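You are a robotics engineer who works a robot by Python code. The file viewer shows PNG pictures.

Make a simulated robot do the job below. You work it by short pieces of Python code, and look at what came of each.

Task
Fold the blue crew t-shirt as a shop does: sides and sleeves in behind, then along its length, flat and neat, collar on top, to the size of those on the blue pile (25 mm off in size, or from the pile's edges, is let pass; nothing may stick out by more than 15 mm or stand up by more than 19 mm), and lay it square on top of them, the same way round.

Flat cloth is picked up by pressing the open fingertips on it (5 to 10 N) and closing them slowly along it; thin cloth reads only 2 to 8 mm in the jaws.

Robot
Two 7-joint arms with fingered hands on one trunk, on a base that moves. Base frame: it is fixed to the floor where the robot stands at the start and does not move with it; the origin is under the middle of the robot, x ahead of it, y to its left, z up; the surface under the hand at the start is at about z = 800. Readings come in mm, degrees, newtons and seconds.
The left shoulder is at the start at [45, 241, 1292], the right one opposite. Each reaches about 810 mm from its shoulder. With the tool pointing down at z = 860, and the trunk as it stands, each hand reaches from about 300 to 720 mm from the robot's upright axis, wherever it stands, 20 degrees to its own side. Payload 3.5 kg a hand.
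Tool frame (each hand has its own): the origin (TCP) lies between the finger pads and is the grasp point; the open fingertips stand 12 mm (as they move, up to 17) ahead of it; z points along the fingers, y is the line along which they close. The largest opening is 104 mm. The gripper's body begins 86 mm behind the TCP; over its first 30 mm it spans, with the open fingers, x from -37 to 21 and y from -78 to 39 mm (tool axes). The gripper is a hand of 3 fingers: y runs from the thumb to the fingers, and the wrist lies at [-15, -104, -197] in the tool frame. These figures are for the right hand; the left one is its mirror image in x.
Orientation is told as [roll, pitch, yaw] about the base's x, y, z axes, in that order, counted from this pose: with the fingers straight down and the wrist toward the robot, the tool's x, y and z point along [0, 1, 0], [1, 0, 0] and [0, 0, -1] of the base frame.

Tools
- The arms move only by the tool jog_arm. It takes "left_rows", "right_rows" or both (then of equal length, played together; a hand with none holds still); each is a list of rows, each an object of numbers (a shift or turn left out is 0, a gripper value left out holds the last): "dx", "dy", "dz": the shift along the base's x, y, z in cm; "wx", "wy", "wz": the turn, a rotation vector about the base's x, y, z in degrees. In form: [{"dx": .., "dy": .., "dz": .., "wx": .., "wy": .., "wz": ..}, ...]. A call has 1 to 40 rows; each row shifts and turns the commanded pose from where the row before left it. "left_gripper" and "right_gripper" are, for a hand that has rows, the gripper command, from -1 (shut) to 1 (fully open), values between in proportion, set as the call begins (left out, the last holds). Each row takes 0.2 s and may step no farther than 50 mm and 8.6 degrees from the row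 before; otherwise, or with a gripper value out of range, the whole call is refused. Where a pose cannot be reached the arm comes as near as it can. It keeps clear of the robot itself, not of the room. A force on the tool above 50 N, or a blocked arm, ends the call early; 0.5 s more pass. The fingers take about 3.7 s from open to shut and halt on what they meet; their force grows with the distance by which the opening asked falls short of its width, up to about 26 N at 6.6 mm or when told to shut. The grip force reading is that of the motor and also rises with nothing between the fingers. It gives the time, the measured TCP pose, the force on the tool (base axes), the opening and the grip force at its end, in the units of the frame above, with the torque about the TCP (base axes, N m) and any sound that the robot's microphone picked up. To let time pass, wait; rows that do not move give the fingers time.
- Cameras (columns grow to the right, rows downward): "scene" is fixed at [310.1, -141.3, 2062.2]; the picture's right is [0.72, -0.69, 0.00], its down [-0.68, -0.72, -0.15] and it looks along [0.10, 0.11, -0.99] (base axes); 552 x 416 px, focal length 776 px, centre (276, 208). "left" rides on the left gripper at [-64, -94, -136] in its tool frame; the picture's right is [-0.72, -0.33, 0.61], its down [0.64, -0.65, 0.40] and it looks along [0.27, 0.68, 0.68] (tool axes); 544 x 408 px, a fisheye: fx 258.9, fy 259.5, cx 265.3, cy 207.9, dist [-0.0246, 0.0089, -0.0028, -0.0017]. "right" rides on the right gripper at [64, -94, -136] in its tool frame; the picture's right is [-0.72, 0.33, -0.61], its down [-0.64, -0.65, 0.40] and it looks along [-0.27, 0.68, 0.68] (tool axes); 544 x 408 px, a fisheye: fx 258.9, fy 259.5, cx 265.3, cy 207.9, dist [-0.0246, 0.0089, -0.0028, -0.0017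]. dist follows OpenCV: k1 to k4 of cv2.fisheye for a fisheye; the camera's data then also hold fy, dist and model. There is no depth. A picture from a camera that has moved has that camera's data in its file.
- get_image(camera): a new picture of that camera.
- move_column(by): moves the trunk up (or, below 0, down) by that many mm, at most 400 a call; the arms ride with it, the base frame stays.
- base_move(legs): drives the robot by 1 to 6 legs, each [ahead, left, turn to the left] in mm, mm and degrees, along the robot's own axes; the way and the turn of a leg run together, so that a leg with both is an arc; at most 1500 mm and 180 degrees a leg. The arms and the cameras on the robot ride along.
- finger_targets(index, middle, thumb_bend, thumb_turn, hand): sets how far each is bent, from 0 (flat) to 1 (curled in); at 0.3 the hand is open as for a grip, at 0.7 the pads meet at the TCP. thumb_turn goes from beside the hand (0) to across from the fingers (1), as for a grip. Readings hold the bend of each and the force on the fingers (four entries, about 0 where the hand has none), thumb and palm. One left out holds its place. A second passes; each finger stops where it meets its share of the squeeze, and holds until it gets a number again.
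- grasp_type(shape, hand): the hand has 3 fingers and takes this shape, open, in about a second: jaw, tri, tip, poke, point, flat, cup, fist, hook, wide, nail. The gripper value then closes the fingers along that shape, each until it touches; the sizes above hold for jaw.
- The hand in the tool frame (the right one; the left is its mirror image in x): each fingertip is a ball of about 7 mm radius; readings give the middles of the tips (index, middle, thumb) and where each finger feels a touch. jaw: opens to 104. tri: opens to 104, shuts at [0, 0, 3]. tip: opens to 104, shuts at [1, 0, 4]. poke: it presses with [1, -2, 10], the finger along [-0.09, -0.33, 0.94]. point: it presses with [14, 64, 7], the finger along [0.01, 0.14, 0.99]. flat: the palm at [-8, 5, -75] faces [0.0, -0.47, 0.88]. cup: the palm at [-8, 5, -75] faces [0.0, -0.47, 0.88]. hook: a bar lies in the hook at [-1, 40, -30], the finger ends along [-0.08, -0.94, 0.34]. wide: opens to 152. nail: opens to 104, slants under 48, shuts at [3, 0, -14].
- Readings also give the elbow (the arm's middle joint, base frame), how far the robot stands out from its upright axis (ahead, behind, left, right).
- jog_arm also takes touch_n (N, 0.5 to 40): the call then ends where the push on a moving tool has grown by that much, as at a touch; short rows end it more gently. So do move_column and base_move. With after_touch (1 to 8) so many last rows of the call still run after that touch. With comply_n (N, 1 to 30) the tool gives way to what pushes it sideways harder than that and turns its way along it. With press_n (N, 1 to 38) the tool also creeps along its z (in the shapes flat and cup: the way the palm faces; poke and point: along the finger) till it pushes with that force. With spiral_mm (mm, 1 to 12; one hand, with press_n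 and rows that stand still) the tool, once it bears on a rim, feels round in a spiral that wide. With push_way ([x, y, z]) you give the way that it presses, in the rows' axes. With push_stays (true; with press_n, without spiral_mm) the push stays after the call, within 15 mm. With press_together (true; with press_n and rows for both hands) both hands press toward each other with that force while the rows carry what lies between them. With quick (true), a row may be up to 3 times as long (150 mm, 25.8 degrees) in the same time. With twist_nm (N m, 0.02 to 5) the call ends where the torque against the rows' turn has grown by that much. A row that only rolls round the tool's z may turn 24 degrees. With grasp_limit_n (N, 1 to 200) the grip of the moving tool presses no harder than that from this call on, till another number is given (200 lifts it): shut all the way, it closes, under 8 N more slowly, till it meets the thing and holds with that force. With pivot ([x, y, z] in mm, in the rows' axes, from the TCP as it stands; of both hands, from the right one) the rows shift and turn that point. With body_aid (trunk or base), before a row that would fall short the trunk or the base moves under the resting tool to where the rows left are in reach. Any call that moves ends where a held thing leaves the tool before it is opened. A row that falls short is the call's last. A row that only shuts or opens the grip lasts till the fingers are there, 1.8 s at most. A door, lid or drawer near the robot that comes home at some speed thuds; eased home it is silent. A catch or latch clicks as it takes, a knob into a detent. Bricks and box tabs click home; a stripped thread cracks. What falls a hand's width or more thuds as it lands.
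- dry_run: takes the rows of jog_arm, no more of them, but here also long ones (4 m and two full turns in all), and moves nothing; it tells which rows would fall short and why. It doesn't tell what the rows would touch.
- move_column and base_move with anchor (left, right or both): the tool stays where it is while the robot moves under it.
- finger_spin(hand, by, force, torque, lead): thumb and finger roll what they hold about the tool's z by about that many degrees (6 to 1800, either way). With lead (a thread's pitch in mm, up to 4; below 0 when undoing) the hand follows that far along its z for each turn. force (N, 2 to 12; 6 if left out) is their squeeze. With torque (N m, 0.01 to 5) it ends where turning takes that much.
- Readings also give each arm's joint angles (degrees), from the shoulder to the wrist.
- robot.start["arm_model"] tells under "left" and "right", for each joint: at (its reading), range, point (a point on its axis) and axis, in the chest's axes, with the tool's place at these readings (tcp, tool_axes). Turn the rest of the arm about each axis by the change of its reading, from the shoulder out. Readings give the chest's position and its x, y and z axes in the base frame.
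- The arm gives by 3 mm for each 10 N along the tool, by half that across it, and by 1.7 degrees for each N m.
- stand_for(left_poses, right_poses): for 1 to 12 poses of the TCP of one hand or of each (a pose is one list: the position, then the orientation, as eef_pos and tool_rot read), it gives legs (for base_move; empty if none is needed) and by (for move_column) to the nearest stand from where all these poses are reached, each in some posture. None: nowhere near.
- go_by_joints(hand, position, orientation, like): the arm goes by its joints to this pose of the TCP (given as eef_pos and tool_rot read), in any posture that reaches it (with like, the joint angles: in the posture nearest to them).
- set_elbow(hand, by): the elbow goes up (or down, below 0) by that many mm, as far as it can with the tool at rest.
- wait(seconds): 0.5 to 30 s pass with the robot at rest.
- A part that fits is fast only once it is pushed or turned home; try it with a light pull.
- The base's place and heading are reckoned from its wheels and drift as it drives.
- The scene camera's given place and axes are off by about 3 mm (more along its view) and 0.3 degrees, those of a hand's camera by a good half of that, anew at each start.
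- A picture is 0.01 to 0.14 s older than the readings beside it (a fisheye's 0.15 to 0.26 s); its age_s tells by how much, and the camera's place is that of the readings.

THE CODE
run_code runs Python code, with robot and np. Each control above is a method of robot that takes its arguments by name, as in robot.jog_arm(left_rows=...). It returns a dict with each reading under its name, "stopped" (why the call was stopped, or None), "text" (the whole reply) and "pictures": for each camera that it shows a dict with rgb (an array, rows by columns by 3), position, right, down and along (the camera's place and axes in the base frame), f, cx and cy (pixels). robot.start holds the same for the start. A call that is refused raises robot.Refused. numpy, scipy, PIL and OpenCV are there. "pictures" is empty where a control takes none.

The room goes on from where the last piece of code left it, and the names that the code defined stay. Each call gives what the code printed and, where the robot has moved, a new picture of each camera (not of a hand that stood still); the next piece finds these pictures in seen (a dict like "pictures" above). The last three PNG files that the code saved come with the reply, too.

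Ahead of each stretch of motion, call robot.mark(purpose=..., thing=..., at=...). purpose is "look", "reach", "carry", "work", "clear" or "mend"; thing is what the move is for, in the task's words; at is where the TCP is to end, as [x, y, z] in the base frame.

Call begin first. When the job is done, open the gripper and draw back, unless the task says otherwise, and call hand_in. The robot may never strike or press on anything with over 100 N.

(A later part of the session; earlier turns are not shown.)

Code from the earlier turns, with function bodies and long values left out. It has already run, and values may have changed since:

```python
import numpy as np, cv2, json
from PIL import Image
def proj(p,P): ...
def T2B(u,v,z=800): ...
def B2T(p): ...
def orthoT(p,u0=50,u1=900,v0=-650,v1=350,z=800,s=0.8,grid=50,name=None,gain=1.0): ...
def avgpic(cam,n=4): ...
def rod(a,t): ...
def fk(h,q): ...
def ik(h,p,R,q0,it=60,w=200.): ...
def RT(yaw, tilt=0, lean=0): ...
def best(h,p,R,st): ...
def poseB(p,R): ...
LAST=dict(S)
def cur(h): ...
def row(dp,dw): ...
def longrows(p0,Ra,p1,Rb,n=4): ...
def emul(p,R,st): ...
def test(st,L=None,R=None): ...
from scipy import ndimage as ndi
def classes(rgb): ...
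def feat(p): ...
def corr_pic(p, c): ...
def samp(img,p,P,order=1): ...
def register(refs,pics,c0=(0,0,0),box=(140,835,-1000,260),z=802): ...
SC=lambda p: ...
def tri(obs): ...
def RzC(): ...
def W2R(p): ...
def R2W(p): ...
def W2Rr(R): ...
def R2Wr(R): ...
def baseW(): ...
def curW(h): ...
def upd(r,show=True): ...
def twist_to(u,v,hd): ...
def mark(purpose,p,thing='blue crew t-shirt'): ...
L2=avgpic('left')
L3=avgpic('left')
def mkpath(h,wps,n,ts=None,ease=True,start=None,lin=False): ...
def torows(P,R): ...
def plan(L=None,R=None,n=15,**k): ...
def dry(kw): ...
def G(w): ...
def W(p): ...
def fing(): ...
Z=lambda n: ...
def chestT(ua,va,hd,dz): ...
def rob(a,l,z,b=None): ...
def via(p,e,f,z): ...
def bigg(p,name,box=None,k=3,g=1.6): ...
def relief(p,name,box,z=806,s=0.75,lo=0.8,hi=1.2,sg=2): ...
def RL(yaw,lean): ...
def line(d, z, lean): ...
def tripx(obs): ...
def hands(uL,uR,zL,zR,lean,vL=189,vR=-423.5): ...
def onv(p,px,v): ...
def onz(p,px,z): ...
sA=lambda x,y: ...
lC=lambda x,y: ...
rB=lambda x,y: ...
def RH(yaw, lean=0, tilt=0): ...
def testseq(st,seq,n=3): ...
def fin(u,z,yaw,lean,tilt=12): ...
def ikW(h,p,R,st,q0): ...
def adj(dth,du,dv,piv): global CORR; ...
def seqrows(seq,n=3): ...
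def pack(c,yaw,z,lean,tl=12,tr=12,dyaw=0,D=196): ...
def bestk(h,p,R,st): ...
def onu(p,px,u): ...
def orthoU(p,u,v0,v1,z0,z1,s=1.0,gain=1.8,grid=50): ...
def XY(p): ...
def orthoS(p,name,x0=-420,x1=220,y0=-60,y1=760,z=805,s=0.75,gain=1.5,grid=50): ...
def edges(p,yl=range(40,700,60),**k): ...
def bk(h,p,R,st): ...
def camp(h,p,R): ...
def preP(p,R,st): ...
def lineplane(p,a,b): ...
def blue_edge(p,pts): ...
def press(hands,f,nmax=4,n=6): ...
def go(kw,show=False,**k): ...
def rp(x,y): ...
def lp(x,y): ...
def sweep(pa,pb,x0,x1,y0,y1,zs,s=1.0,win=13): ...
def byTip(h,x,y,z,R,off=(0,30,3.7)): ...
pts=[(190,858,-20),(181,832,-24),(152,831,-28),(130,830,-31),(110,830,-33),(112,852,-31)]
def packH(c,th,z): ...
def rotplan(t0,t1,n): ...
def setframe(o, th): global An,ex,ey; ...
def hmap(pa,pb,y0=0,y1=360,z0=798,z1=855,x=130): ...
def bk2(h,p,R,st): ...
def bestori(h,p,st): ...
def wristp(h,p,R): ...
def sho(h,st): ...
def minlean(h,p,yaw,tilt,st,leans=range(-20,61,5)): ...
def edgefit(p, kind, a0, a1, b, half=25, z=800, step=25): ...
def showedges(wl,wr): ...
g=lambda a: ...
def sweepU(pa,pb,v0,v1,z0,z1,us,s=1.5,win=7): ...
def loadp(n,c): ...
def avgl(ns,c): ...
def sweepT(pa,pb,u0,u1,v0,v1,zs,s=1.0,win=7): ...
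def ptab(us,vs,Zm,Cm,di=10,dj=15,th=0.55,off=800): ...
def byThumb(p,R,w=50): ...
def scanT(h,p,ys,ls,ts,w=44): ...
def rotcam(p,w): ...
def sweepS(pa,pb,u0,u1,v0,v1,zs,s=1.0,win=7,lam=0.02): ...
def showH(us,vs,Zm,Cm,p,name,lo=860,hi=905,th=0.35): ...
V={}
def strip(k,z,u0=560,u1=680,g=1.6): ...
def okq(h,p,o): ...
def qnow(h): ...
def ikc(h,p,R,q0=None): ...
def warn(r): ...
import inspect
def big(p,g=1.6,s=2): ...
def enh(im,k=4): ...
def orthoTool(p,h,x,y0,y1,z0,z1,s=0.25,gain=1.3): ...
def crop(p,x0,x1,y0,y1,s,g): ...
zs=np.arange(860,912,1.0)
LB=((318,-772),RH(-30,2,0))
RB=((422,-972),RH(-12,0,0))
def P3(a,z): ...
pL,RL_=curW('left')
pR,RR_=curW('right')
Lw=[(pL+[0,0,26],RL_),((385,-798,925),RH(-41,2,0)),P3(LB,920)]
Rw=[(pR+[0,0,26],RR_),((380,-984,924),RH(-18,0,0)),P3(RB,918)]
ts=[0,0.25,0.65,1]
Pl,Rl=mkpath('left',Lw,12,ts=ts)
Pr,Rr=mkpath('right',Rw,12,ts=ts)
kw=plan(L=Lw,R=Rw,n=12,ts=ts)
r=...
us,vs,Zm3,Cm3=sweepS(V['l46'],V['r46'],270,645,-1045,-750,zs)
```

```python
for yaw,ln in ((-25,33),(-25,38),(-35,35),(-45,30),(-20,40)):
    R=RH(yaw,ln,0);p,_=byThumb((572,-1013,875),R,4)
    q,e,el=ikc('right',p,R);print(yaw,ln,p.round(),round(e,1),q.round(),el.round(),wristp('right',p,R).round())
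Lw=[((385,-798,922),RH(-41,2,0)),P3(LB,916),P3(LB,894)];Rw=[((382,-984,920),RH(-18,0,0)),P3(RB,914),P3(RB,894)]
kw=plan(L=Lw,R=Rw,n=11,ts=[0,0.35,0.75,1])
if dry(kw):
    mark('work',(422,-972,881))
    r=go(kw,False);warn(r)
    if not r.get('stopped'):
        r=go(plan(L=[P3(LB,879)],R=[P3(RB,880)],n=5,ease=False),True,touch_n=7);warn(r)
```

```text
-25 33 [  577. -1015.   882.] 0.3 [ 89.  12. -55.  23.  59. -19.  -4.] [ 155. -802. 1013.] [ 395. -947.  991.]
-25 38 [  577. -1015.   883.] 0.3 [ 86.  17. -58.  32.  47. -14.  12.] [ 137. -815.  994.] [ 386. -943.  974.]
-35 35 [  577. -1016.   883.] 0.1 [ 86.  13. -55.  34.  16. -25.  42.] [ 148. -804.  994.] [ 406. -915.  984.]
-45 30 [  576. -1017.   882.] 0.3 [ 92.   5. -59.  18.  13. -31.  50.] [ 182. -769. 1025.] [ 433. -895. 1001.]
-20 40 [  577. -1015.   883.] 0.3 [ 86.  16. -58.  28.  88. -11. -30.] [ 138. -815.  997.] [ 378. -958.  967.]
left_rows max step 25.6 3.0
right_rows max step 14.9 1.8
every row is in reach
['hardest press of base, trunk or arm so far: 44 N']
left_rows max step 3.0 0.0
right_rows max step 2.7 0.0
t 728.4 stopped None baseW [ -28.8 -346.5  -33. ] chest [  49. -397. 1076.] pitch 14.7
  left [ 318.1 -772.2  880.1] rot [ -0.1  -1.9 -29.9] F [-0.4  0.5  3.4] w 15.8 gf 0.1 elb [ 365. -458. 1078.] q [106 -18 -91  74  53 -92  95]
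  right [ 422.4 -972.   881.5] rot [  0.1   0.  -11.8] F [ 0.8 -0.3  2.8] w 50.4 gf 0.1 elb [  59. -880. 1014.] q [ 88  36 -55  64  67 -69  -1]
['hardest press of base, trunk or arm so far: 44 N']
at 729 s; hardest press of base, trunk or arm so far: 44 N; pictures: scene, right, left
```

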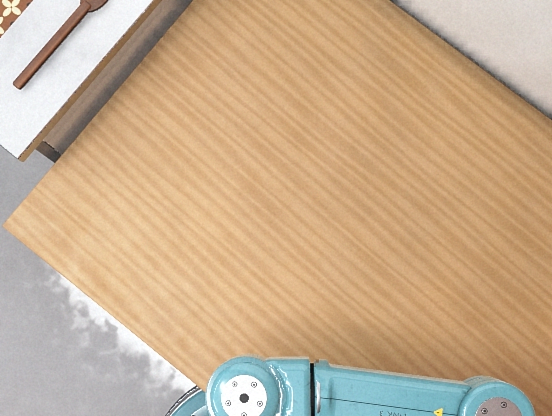

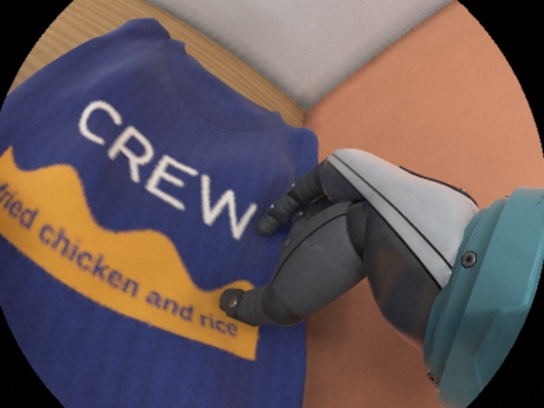

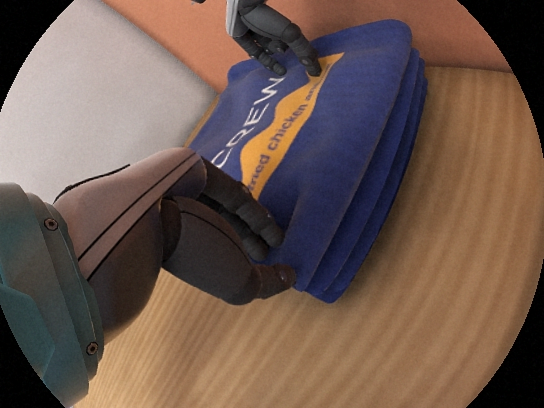

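```python
pL,RL_=curW('left');pR,RR_=curW('right')
mark('clear',pR+[0,0,30])
r=go(plan(L=[(pL+[0,0,30],RL_)],R=[(pR+[0,0,30],RR_)],n=3,ease=False),False);warn(r)
RQ=RH(-29,35,0);pq,_=byThumb((573,-1013,875),RQ,8);print(pq)
kw=plan(L=[((350,-750,990),RH(-19,1,6)),((400,-740,1060),RH(-8,0,12))],R=[((505,-995,932),RH(-20,18,0)),(pq+[0,0,34],RQ)],n=13,ts=[0,0.5,1])
if dry(kw):
    mark('work',pq)
    r=go(kw,True,right_gripper=G(9),left_gripper=G(60));warn(r);fing()
V['l47']=W(avgpic('left',5));V['r47']=W(avgpic('right',5))
Image.fromarray(big(V['r47'],1.7)).save('b.png')
Image.fromarray(orthoT(V['l47'],250,670,-1070,-730,882,0.5,20,None,1.7)).save('a.png')
```

```text
left_rows max step 10.0 0.0
right_rows max step 10.0 0.0
['hardest press of base, trunk or arm so far: 44 N']
[  579.37592797 -1016.53423458   883.76679693]
left_rows max step 16.3 2.2
right_rows max step 16.6 3.5
every row is in reach
t 733.5 stopped None baseW [ -28.9 -346.5  -33. ] chest [  49. -397. 1077.] pitch 14.7
  left [ 400.3 -740.2 1060.4] rot [-12.1  -0.3  -8.3] F [ 1.4 -0.  -0.1] w 58.3 gf 0.0 elb [ 384. -405. 1204.] q [131  -7 -89  70  76 -94 104]
  right [  579.3 -1016.1   918.2] rot [ -0.  -35.  -29.1] F [1.2 0.3 0.5] w 8.4 gf 0.1 elb [ 143. -819. 1007.] q [ 89  16 -52  37  33 -26  23]
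['hardest press of base, trunk or arm so far: 44 N']
  left tips [[-6.6, 36.5, 2.9], [11.3, 36.9, 4.2], [-0.3, -38.1, 2.9]] ff [0.0, 0.0, 0.1, 0.1, 0.0, 0.0] {'left_touch': [None, None, [4.6, -29.7, 11.4]]}
  right tips [[1.5, 11.1, 4.0], [-8.8, -3.3, -46.5], [-0.1, -11.8, 2.7]] ff [0.0, 0.0, 0.1, 0.0, 0.0, 0.0] {'right_touch': [None, None, [3.6, -31.3, 12.4]]}
at 733 s; hardest press of base, trunk or arm so far: 44 N; pictures: scene, right, left, b.png, a.png
```

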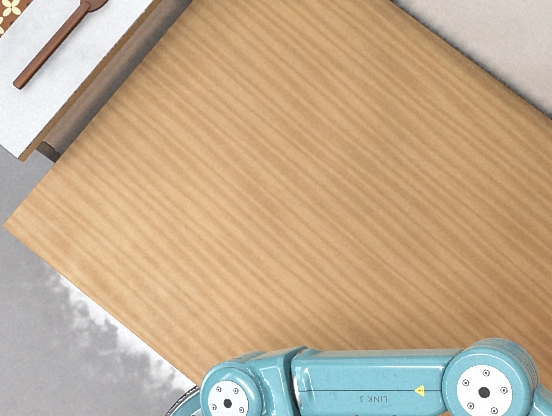

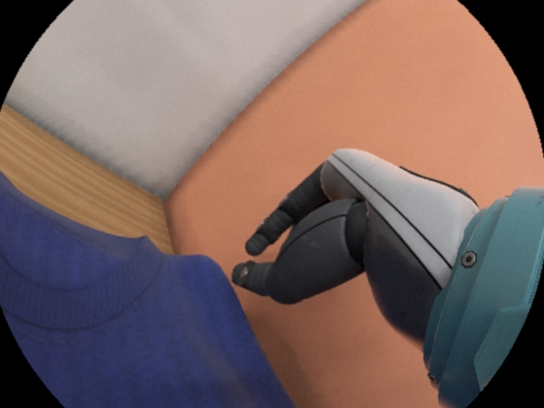

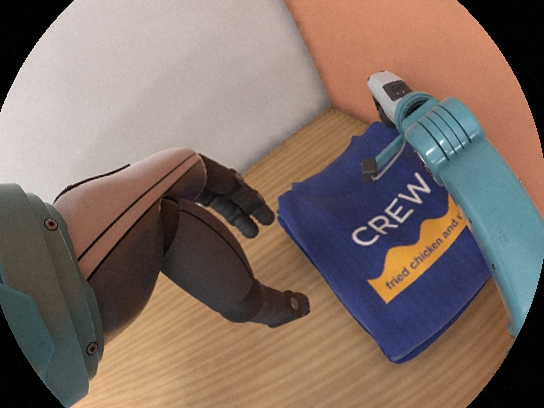

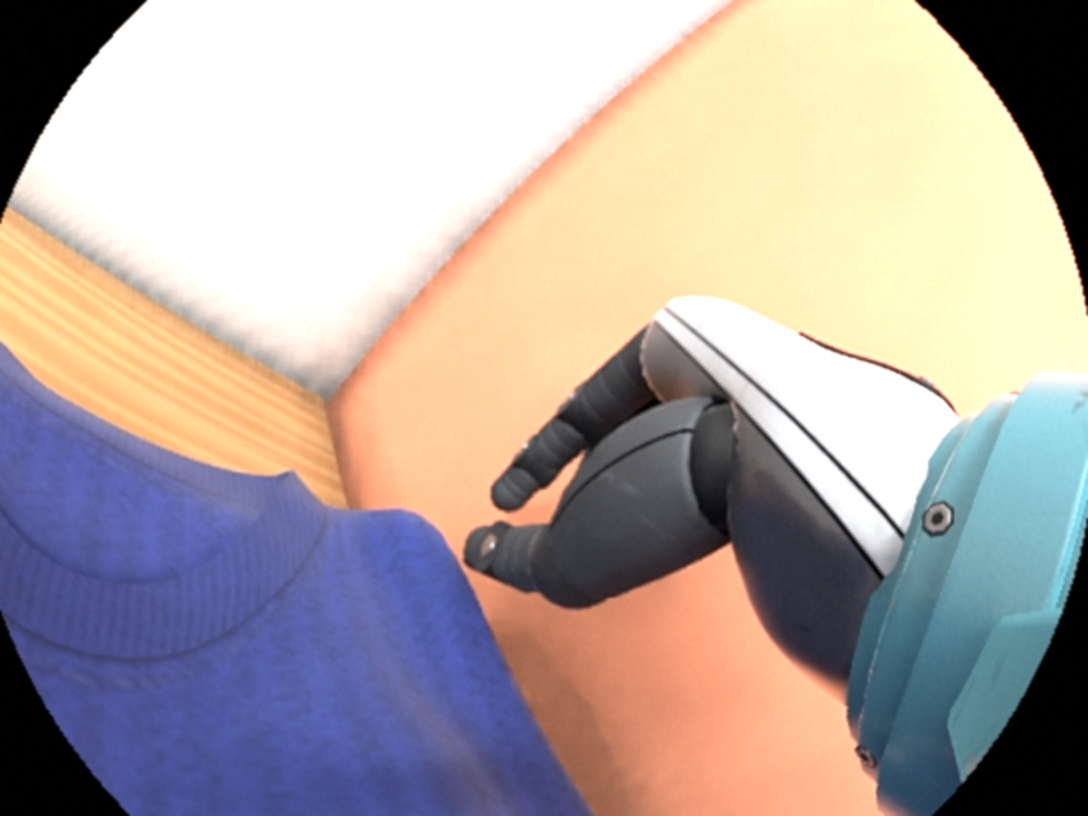

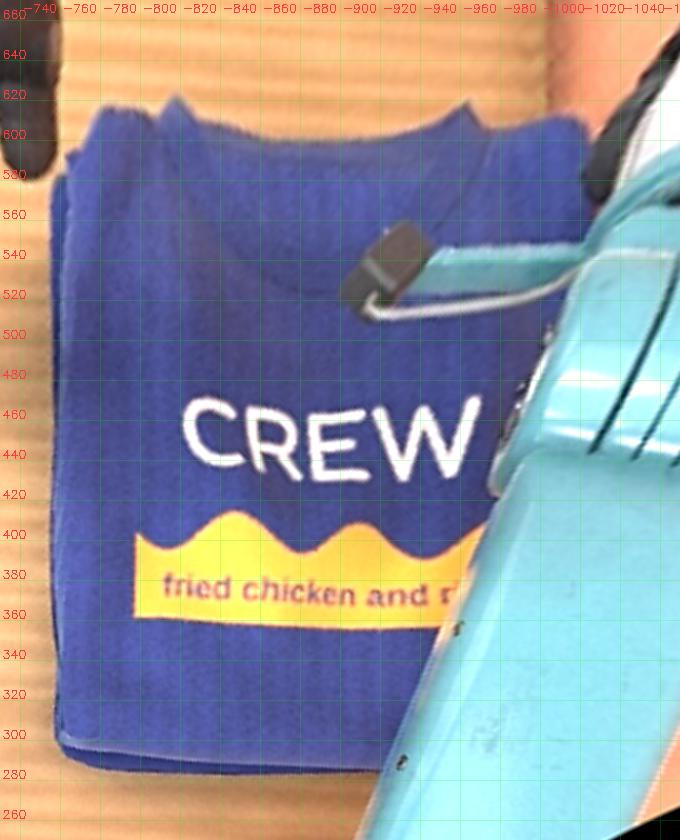

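```python
r=go(plan(R=[(pq+[2,1,18],RQ),(pq+[2,1,0],RQ)],n=8,ease=False),True,touch_n=5);warn(r)
pR=curW('right')[0]
kw=plan(R=[(pR+[-2,1,28],RQ),((520,-1000,975),RH(-21,22,4)),((400,-1000,1060),RH(-5,-3,12))],n=16,ts=[0,0.18,0.5,1])
if dry(kw):
    mark('clear',(400,-1000,1060))
    r=go(kw,True);warn(r)
V['l48']=W(avgpic('left',12));V['r48']=W(avgpic('right',12))
Image.fromarray(np.hstack([orthoT(V[k],250,670,-1070,-730,878,0.55,20,None,1.8) for k in ('l48','r48')])).save('a.png')
us,vs,Zm,Cm=sweepS(V['l48'],rotcam(V['r48'],(0,-0.6,0)),270,645,-1045,-750,np.arange(858,903,1.0))
ptab(us,vs,Zm,Cm,di=15,dj=12)
showH(us,vs,Zm,Cm,V['r48'],'b.png')
m=(Cm>0.55)&(Zm>862)&(Zm<900)&(us[:,None]>290)&(us[:,None]<610)&(vs[None,:]<-762)&(vs[None,:]>-1028)
print(np.percentile(Zm[m],[5,25,50,75,90,95,99]),Zm[m].mean())
```

```text
right_rows max step 4.4 0.0
t 735.6 stopped None baseW [ -28.9 -346.5  -33. ] chest [  49. -397. 1077.] pitch 14.7
  left [ 400.  -740.1 1060.2] rot [-12.1  -0.3  -8.3] F [1.3 0.2 0.1] w 58.3 gf 0.0 elb [ 384. -405. 1204.] q [131  -7 -89  70  76 -94 104]
  right [  581.6 -1015.3   884.6] rot [  0.1 -35.  -29. ] F [0.9 0.3 3.4] w 9.4 gf 0.0 elb [ 150. -809.  997.] q [ 87  14 -52  32  32 -21  22]
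['hardest press of base, trunk or arm so far: 44 N']
right_rows max step 22.5 4.2
every row is in reach
t 740.2 stopped None baseW [ -28.8 -346.5  -33. ] chest [  50. -397. 1077.] pitch 14.7
  left [ 400.3 -740.3 1060. ] rot [-12.1  -0.3  -8.3] F [ 0.9 -0.3 -0.6] w 58.3 gf 0.1 elb [ 384. -405. 1204.] q [131  -7 -89  70  76 -94 104]
  right [  400.5 -1001.   1059.2] rot [-11.9   3.   -5.2] F [ 0.2 -0.3  0.4] w 9.6 gf 0.0 elb [  88. -866. 1120.] q [112  30 -55  50  66 -87 -18]
['hardest press of base, trunk or arm so far: 44 N']
   v  755  767  779  791  803  815  827  839  851  863  875  887  899  911  923  935  947  959  971  983  995 1007 1019 1031 1043
 640    .    .    .    .    .    .   64   60    .    .    .    .    .    .    .    .    .    .    .   59    .    .    .    .    .
 625    .    .    .    .   75    .   65    .    .    .    .    .    .    .    .    .    .   73    .    .    .    .    .    .    .
 610    .    .    .    .    .    .    .    .    .    .    .    .    .    .    .    .   82   77    .    .    .    .    .    .   79
 595    .    .   93    .   81    .    .    .    .    .   72    .    .   68    .   92   84    .   77   76   77    .    .   72    .
 580   64   65   93   87   82   80    .    .   74   72   70   69   69   68   69    .    .   79   77   77   80    .    .    .    .
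 565   64   91   90   87   84   58   58    .    .   98   96   68   69   68   70    .   75   78   77   78   84    .    .   74    .
 550   64   90   88   86   85   85   59    .    .    .   97   95   94   95    .    .   75   77   78   79   82    .    .   75   73
 535   65   62   87   86   86   87   59   58   78   74    .    .    .   70   72   73   76   79   80   81   81    .    .   76   71
 520   67   90   86   85   87   88   88   59   79   75   72   70   69   69   70   75   78   82   83   83   82   85    .    .   71
 505   68   90   85   84   87   89   89   85   80   76   73   71   70   71    .   78   81   85   86   85   84   86    .    .   62
 490   70   89   83   82   86   90   89   86   81   77   73   72   71   73   76   80   83   86   88   86   86   86   84    .   64
 475   72    .   83   82   84   88   88   85   80   77   75   74   73   77   79   81   82   88   88   85   85   86   84   80   76
 460   74    .   83   81   82   85   86   84   82   79   76   76   76   79   79   80   81   88   87   85   85   86    .    .   75
 445   74   58   83   82   82   83   86   86   84   82   78   78   79   80   79   80   82   87   87   86   87   88   58    .   72
 430   73   58   84   82   81   83   86   89   88    .   81   80   82   82   80   80   83   88   89   88   89   90   59    .   73
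 415    .   87   85   83   81   82   86   90   91   89   85   83   84   83   81   81   85   90   89   88   90   90    .    .   73
 400    .   87   87   83   82   82   85   89   92   90   88   87   86   83   81   82   87   90   89   87   88   89    .    .   73
 385    .    .   88   84   83   82   83   85   87   89   88   86   82   81   83   85   88   89   88   86   86   87    .    .    .
 370    .    .    .   84   83   83   83   84   86   88   87   84   81   81   83   86   88   89   88   85   84   85    .    .    .
 355    .    .    .    .    .   84   84   84   84   85   83   81   80   81   84   87   89   89   87   84   83   84   83   79    .
 340    .    .    .    .    .    .   84   84   84   83   81   80   79   80   83   86   88   88   86   84   83   85   83   79    .
 325    .    .    .    .    .    .    .   85   85   83   82   80   80   79   81   83   85   86   85   83   83   86   84   80   77
 310    .    .    .    .    .    .    .    .   86   85   83   82   81   80   80   81   83   85   85   83   83   87    .   81    .
 295    .    .    .    .    .    .    .    .    .    .   83   82   80   80   80   80    .   83   83   82   83    .    .    .    .
 280    .    .    .    .    .    .    .    .    .    .    .    .    .    .    .    .    .    .    .    .    .    .    .    .    .
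[871. 880. 884. 886. 889. 890. 895.] 882.7710307922544
at 740 s; hardest press of base, trunk or arm so far: 44 N; pictures: scene, right, a.png, b.png
```

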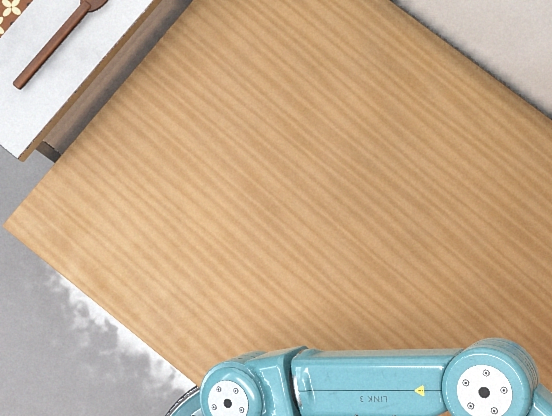

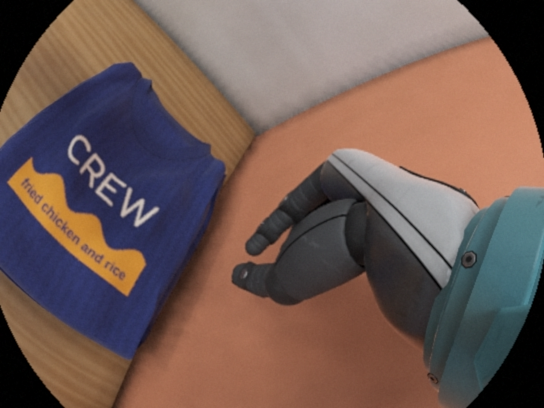

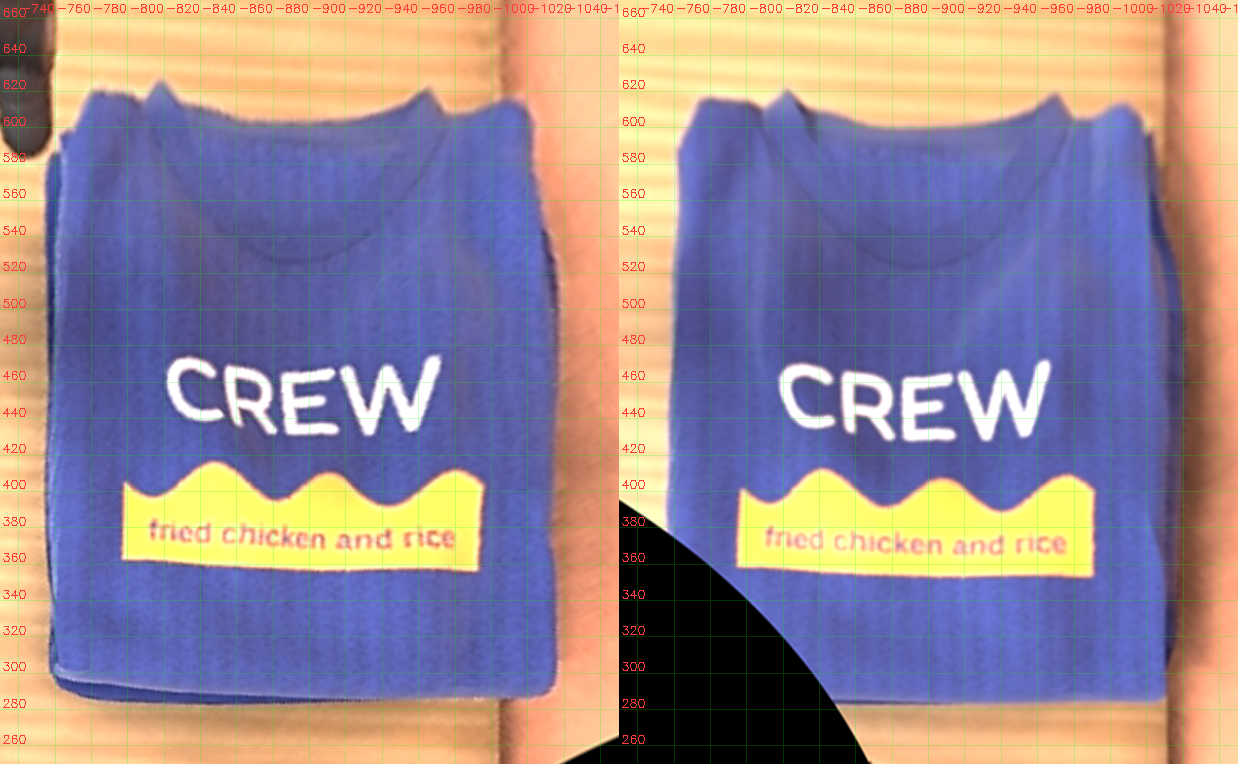

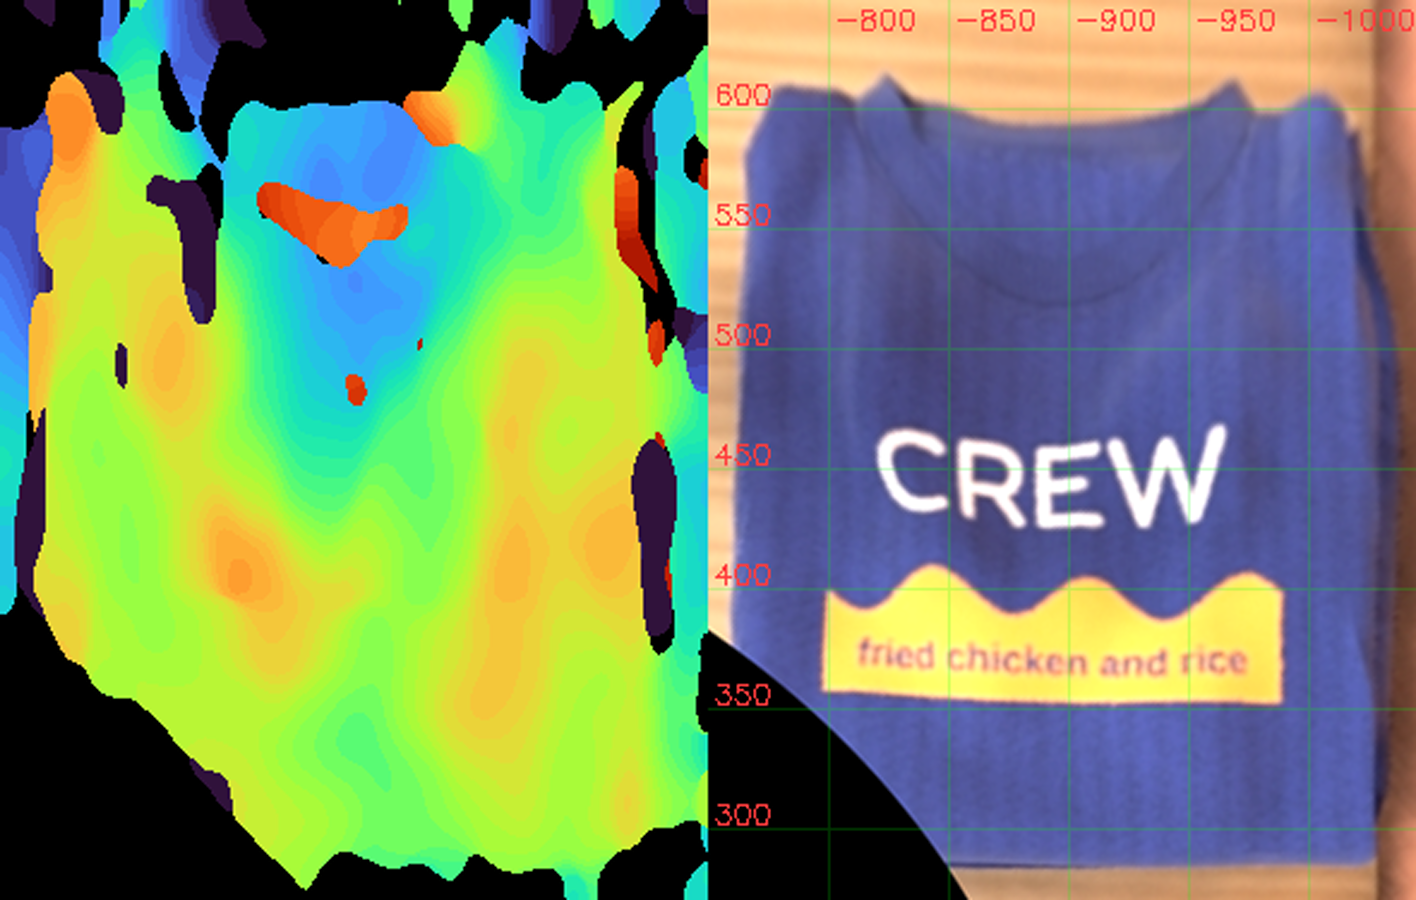

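```python
Image.fromarray(np.hstack([orthoT(V[k],270,650,-1060,-990,z,0.4,10,None,1.9) for z in (872,880,886) for k in ('l48','r48')])).save('a.png')
print(B2T(np.array(L3['position'])),B2T(np.array(L2['position'])))
Image.fromarray(np.hstack([big(L3,1.2,1),big(L2,1.2,1)])).save('b.png')
def fakecam(h,p,R):
    s=-1 if h=='left' else 1
    ax={'right':[-0.72,0.33*s,-0.61*s],'down':[-0.64*s,-0.65,0.40],'along':[-0.27*s,0.68,0.68]}
    c=dict(V['l48']);c['position']=T2B(camp(h,p,R))
    for k,a in ax.items(): c[k]=T2B(R@np.array(a))
    return c
pts=np.array([T2B(np.array(x,float)) for x in [(-175,-615,880),(-175,-895,880),(-460,-615,880),(-460,-895,880),(0,-800,830)]])
for p in [(280,-600,1000),(300,-560,1020),(260,-620,1050)]:
    for yaw,ln,tl in [(-110,30,0),(-120,30,0),(-120,15,0),(-130,25,0),(-100,20,25),(-110,20,20)]:
        R=RH(yaw,ln,tl);q,e,el=ikc('left',p,R)
        print(p,yaw,ln,tl,round(e,1),q.round().astype(int),'elb',el.round(),'cam',camp('left',p,R).round(),proj(fakecam('left',p,R),pts).round().astype(int).tolist())
```

```text
[-3.07934318e-01 -3.25645751e+02  1.33800000e+03] [  94.92380836 -290.2733722  1337.9       ]
Traceback (most recent call last):
  File "code251", line 10, in <module>
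    pts=np.array([T2B(np.array(x,float)) for x in [(-175,-615,880),(-175,-895,880),(-460,-615,880),(-460,-895,880),(0,-800,830)]])
                  ~~~^^^^^^^^^^^^^^^^^^^
TypeError: T2B() missing 1 required positional argument: 'v'
at 740 s; hardest press of base, trunk or arm so far: 44 N; pictures: a.png, b.png
```

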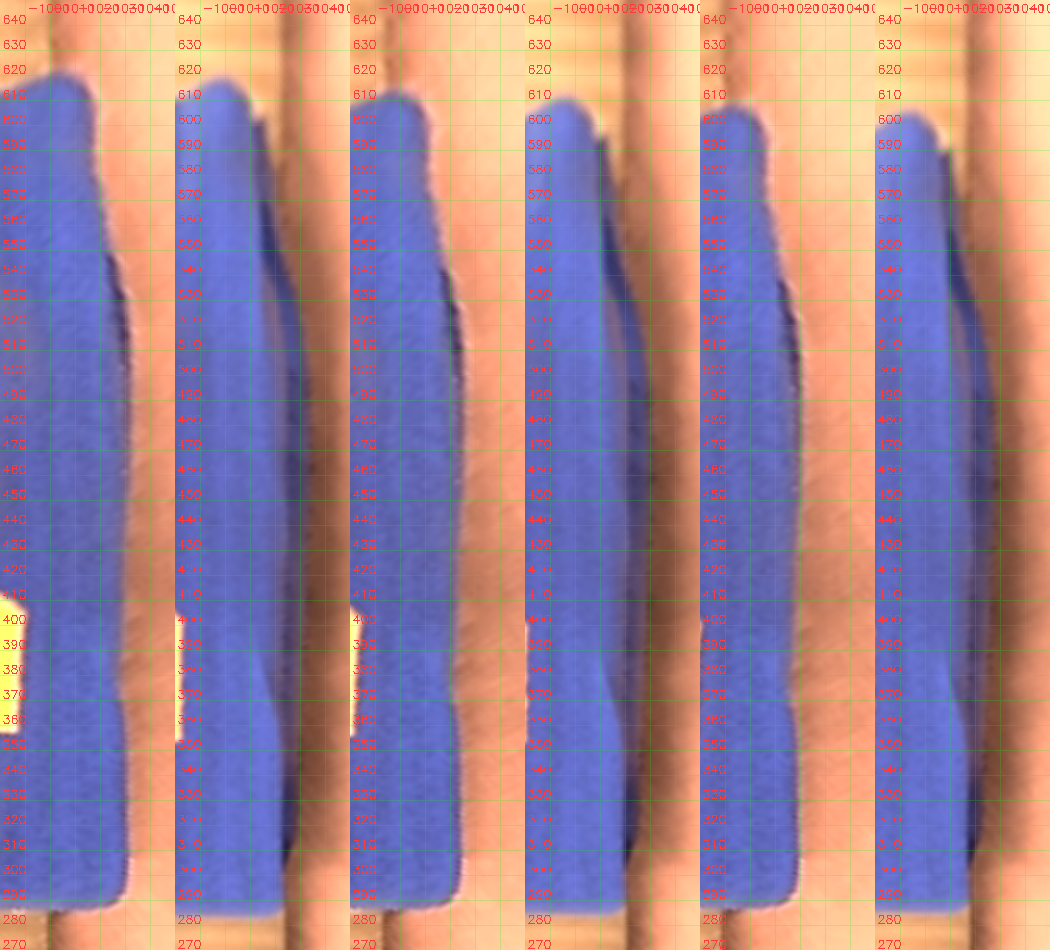

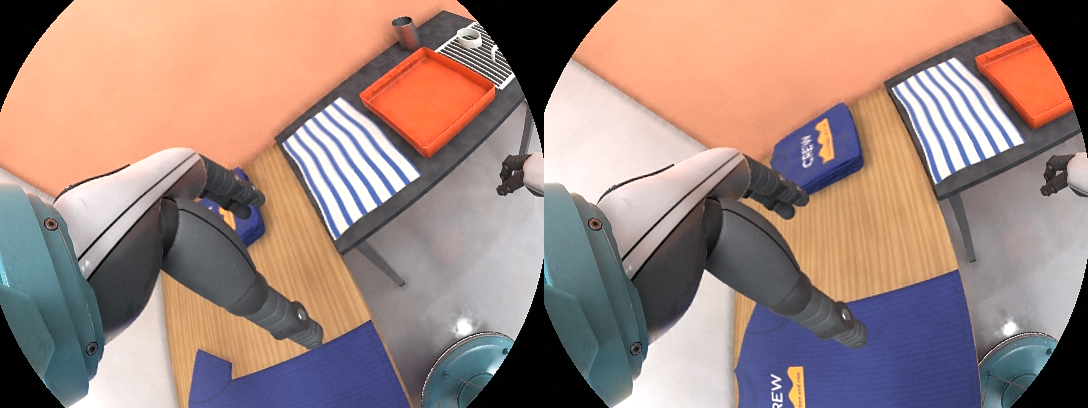

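```python
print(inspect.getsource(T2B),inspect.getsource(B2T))
ks=['r34','r36','r37','r43','r42','r46','r48','l48','l46']
for k in ks: print(k,B2T(np.array(V[k]['position'])).round(1))
ims=[]
for k in ks:
    im=orthoT(V[k],380,620,-1060,-1010,874,0.33,10,None,2.0);cv2.putText(im,k,(60,40),0,0.7,(255,255,255),2);ims.append(im)
Image.fromarray(np.hstack(ims)).save('a.png')
```

```text
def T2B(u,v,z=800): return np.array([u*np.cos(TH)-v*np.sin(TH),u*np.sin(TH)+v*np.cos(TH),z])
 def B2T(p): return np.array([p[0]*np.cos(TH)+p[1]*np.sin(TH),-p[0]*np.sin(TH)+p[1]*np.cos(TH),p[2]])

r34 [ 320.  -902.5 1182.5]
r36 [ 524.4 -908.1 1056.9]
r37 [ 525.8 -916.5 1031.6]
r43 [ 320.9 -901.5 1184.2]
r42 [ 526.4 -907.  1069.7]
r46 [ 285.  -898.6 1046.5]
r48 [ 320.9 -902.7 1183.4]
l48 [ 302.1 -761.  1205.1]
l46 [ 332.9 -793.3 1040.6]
at 740 s; hardest press of base, trunk or arm so far: 44 N; pictures: a.png
```

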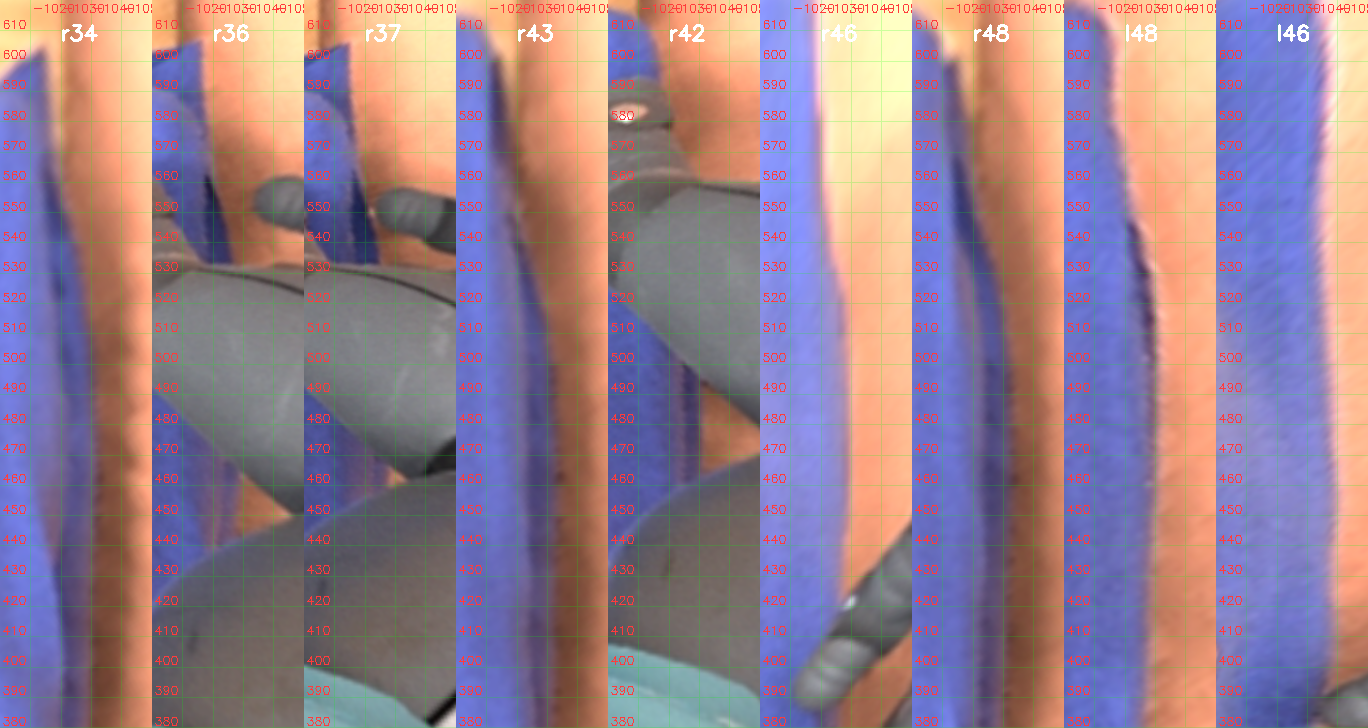

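```python
ks=['r0','r1','r2','r3','r4','r5','r8','r17','r22','r28','r48']
ims=[]
for k in ks:
    im=orthoT(V[k],250,660,-1075,-1000,860,0.6,10,None,1.8);cv2.putText(im,k,(60,40),0,0.7,(255,255,255),2);ims.append(im)
Image.fromarray(np.hstack(ims)).save('a.png')
pics=[n for n,o in list(globals().items()) if isinstance(o,dict) and 'rgb' in o and 'position' in o]
print([(n,B2T(np.array(globals()[n]['position'])).round().astype(int).tolist()) for n in pics])
```

```text
[('sc0', [289, -181, 2062]), ('L1c', [233, -215, 1338]), ('R1c', [90, -249, 1129]), ('L2', [95, -290, 1338]), ('R2', [-47, -253, 1129]), ('sc2', [289, -181, 2062]), ('L3', [0, -326, 1338]), ('R3', [-127, -250, 1129]), ('L4', [665, -232, 1011]), ('R4', [214, -212, 1027]), ('pr', [265, -881, 1010]), ('L5', [-15, 159, 1441]), ('R5', [6, -328, 1441]), ('sc5', [289, -181, 2062]), ('sc6', [289, -181, 2062]), ('sc7', [289, -181, 2062]), ('L7', [523, 154, 966]), ('R7', [529, -334, 966]), ('sc8', [289, -181, 2062]), ('L8', [512, 154, 1025]), ('R8', [519, -332, 1027]), ('L9', [273, 154, 1010]), ('R9', [267, -326, 1010]), ('sc9', [289, -181, 2062]), ('scA', [289, -181, 2062]), ('scB', [289, -181, 2062]), ('scC', [289, -181, 2062]), ('LC', [295, 144, 952]), ('RC', [326, -339, 920]), ('scD', [289, -181, 2062]), ('LD', [277, 148, 937]), ('RD', [296, -336, 938]), ('scE', [289, -181, 2062]), ('LE', [278, 147, 1037]), ('RE', [296, -337, 1037]), ('LF', [201, 93, 1036]), ('RF', [476, -304, 1037]), ('scF', [289, -181, 2062]), ('LG', [457, -194, 1026]), ('RG', [527, -187, 1002]), ('scG', [289, -181, 2062]), ('scH', [289, -181, 2062]), ('LH', [460, -209, 1266]), ('RH_', [530, -190, 1246]), ('scI', [289, -181, 2062]), ('RI', [318, -487, 1186]), ('LI', [361, -222, 1374]), ('scJ', [289, -181, 2062]), ('RJ', [317, -487, 1186]), ('ps',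 [289, -181, 2062]), ('pr0', [574, 99, 949]), ('pl0', [508, 91, 959]), ('wl', [304, -762, 1203]), ('wr', [320, -903, 1183]), ('hl', [82, -148, 1288]), ('hr', [80, -238, 1289]), ('s1_', [286, -184, 2062]), ('s2_', [286, -184, 2062]), ('s3_', [286, -184, 2062]), ('l_', [72, -134, 960]), ('wr2', [321, -900, 1184])]
at 740 s; hardest press of base, trunk or arm so far: 44 N; pictures: a.png
```

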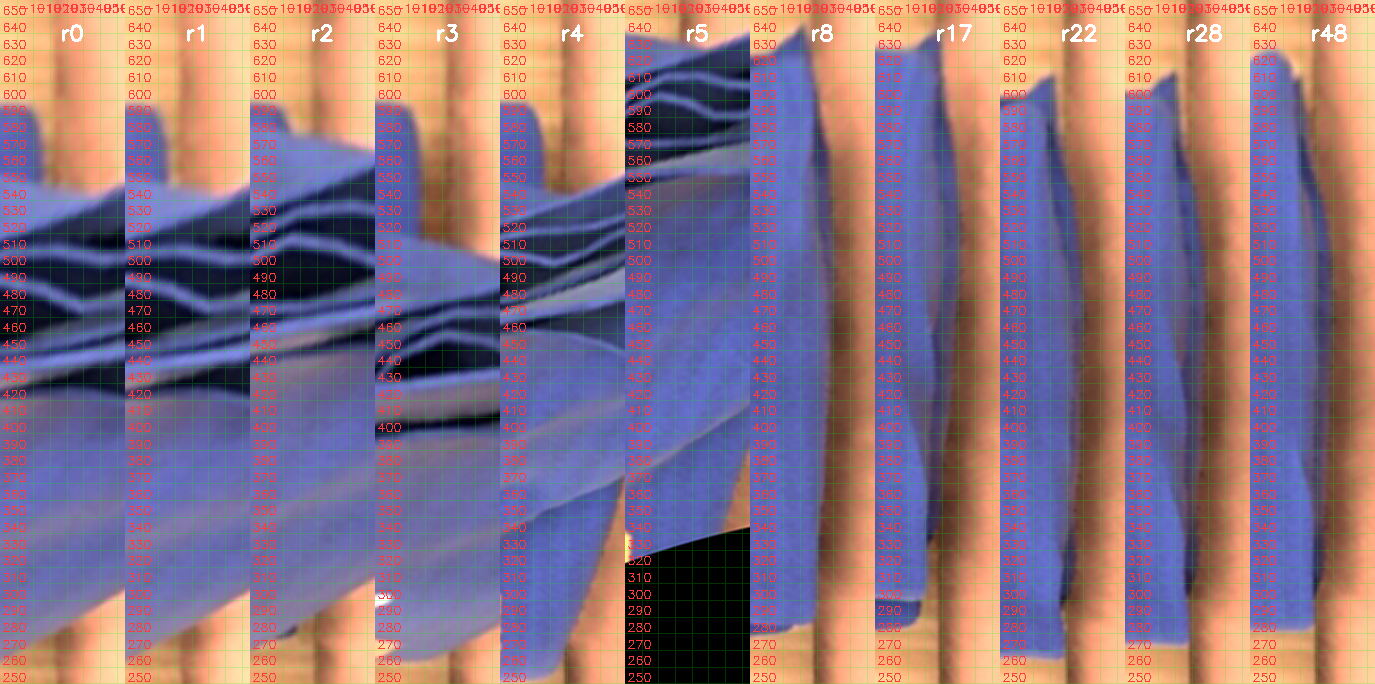

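```python
def sil(p,u,z=874,v0=-1000,v1=-1060,du=4):
    im=orthoT(p,u-du,u+du,v1,v0,z,0.25,0,None,1.0).astype(float).mean(0)
    s=(im[:,2]-im[:,0]);s=ndi.gaussian_filter1d(s,1.5)
    idx=np.where((s[:-1]>0)&(s[1:]<=0))[0]
    if len(idx)==0: return None
    i=idx[0];lo=s[min(len(s)-1,i+12)];hi=s[max(0,i-8)];mid=(lo+hi)/2
    j=np.arange(max(0,i-8),min(len(s),i+13));jj=np.interp(-mid,-s[j],j)
    return v0-0.25*jj
def wallbase(p,u):
    im=orthoT(p,u-8,u+8,-1085,-1040,800,0.25,0,None,1.0).astype(float).mean(0)
    return im
for k in ('r34','r36','r37','r43','r42','r48','l48','r46'):
    print(k,[(u,None if sil(V[k],u) is None else round(sil(V[k],u),1)) for u in (595,570,550,540,510,490,480,470,460,430,400,370,340,310)])
Image.fromarray(np.hstack([orthoT(V[k],640,760,-1085,-1040,800,0.3,5,None,1.5) for k in ('r34','r36','r37','r43','r42','r48','l48','r46')])).save('a.png')
```

```text
r34 [(595, np.float64(-1024.9)), (570, np.float64(-1027.2)), (550, np.float64(-1031.6)), (540, np.float64(-1034.4)), (510, np.float64(-1039.1)), (490, np.float64(-1040.5)), (480, np.float64(-1041.0)), (470, np.float64(-1041.3)), (460, np.float64(-1041.1)), (430, np.float64(-1039.0)), (400, np.float64(-1038.3)), (370, np.float64(-1035.5)), (340, np.float64(-1036.5)), (310, np.float64(-1033.7))]
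r36 [(595, np.float64(-1026.3)), (570, np.float64(-1028.9)), (550, np.float64(-1032.9)), (540, np.float64(-1035.3)), (510, np.float64(-1055.0)), (490, None), (480, None), (470, None), (460, np.float64(-1038.4)), (430, np.float64(-1047.0)), (400, np.float64(-1020.5)), (370, np.float64(-1049.4)), (340, None), (310, None)]
r37 [(595, np.float64(-1024.8)), (570, np.float64(-1027.3)), (550, np.float64(-1030.5)), (540, np.float64(-1033.9)), (510, np.float64(-1047.2)), (490, None), (480, None), (470, np.float64(-1056.8)), (460, np.float64(-1037.0)), (430, np.float64(-1029.0)), (400, np.float64(-1019.9)), (370, None), (340, None), (310, None)]
r43 [(595, np.float64(-1023.5)), (570, np.float64(-1026.6)), (550, np.float64(-1028.3)), (540, np.float64(-1031.5)), (510, np.float64(-1039.8)), (490, np.float64(-1041.6)), (480, np.float64(-1042.3)), (470, np.float64(-1042.6)), (460, np.float64(-1042.5)), (430, np.float64(-1041.6)), (400, np.float64(-1040.9)), (370, np.float64(-1036.3)), (340, np.float64(-1039.2)), (310, np.float64(-1037.9))]
r42 [(595, np.float64(-1026.9)), (570, np.float64(-1009.9)), (550, np.float64(-1008.7)), (540, None), (510, None), (490, np.float64(-1040.3)), (480, np.float64(-1040.5)), (470, np.float64(-1040.4)), (460, np.float64(-1052.8)), (430, np.float64(-1019.3)), (400, np.float64(-1046.0)), (370, None), (340, None), (310, None)]
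r48 [(595, np.float64(-1024.1)), (570, np.float64(-1028.1)), (550, np.float64(-1031.0)), (540, np.float64(-1033.8)), (510, np.float64(-1040.4)), (490, np.float64(-1041.8)), (480, np.float64(-1042.1)), (470, np.float64(-1042.3)), (460, np.float64(-1042.2)), (430, np.float64(-1040.5)), (400, np.float64(-1039.2)), (370, np.float64(-1037.5)), (340, np.float64(-1037.3)), (310, np.float64(-1034.2))]
l48 [(595, np.float64(-1025.3)), (570, np.float64(-1028.4)), (550, np.float64(-1032.1)), (540, np.float64(-1034.6)), (510, np.float64(-1039.1)), (490, np.float64(-1039.3)), (480, np.float64(-1039.5)), (470, np.float64(-1039.3)), (460, np.float64(-1039.3)), (430, np.float64(-1037.6)), (400, np.float64(-1037.1)), (370, np.float64(-1036.4)), (340, np.float64(-1039.0)), (310, np.float64(-1039.5))]
r46 [(595, np.float64(-1028.7)), (570, np.float64(-1029.7)), (550, np.float64(-1030.8)), (540, np.float64(-1032.1)), (510, np.float64(-1037.2)), (490, np.float64(-1038.6)), (480, np.float64(-1038.5)), (470, np.float64(-1038.7)), (460, np.float64(-1038.7)), (430, np.float64(-1036.5)), (400, np.float64(-1042.8)), (370, np.float64(-1034.7)), (340, np.float64(-1032.7)), (310, np.float64(-1013.1))]
at 740 s; hardest press of base, trunk or arm so far: 44 N; pictures: a.png
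```

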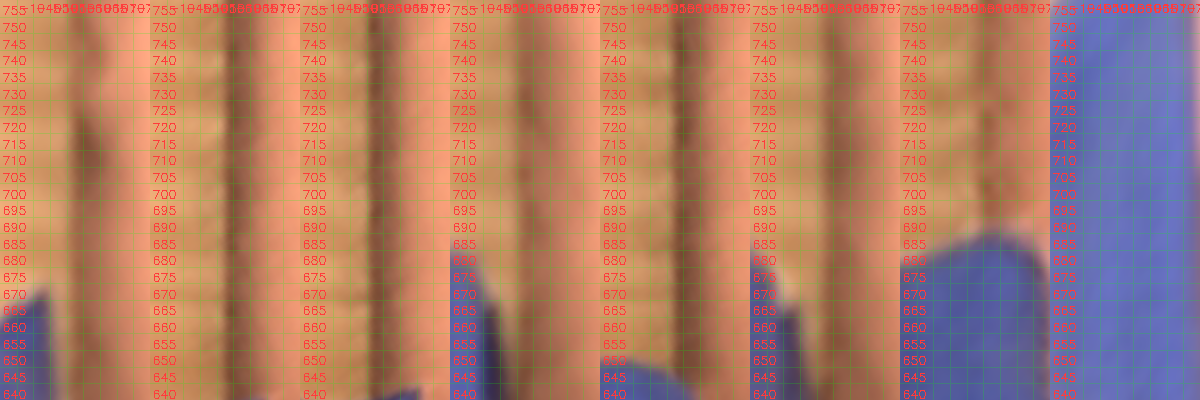

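```python
mark('mend',(465,-990,865))
r=robot.grasp_type(shape='point',hand='right');upd(r,True);fing();print(LAST['right_bend'])
V['l49']=W(avgpic('left',4));V['r49']=W(avgpic('right',3))
Image.fromarray(np.hstack([orthoTool(V['l49'],'right',12,-90,90,-130,30,0.25)])).save('a.png')
Image.fromarray(big(V['r49'],1.5)).save('b.png')
```

```text
t 741.8 stopped None baseW [ -28.9 -346.5  -33. ] chest [  50. -397. 1077.] pitch 14.7
  left [ 400.3 -740.3 1060. ] rot [-12.1  -0.3  -8.3] F [ 1.1 -0.1 -0.4] w 58.3 gf 0.2 elb [ 384. -405. 1204.] q [131  -7 -89  70  76 -94 104]
  right [  400.6 -1000.8  1058.7] rot [-11.9   2.9  -5.3] F [ 0.4 -0.6  0.2] w 0.0 gf 0.1 elb [  88. -866. 1120.] q [111  30 -55  50  65 -87 -18]
  left tips [[-6.6, 36.5, 2.9], [11.3, 36.9, 4.2], [-0.3, -38.1, 2.9]] ff [0.0, 0.1, 0.1, 0.0, 0.1, 0.0] {'left_touch': [None, None, [4.6, -29.7, 11.4]]}
  right tips [[14.5, 63.9, -1.5], [-9.9, -7.4, -51.7], [18.3, 33.4, -27.0]] ff [0.0, 0.0, 0.0, 0.1, 0.0, 0.1] {'right_touch': [None, None, [3.6, -31.3, 12.4]]}
[0.28, 0.96, 0.98, 0.62]
at 742 s; hardest press of base, trunk or arm so far: 44 N; pictures: scene, right, a.png, b.png
```

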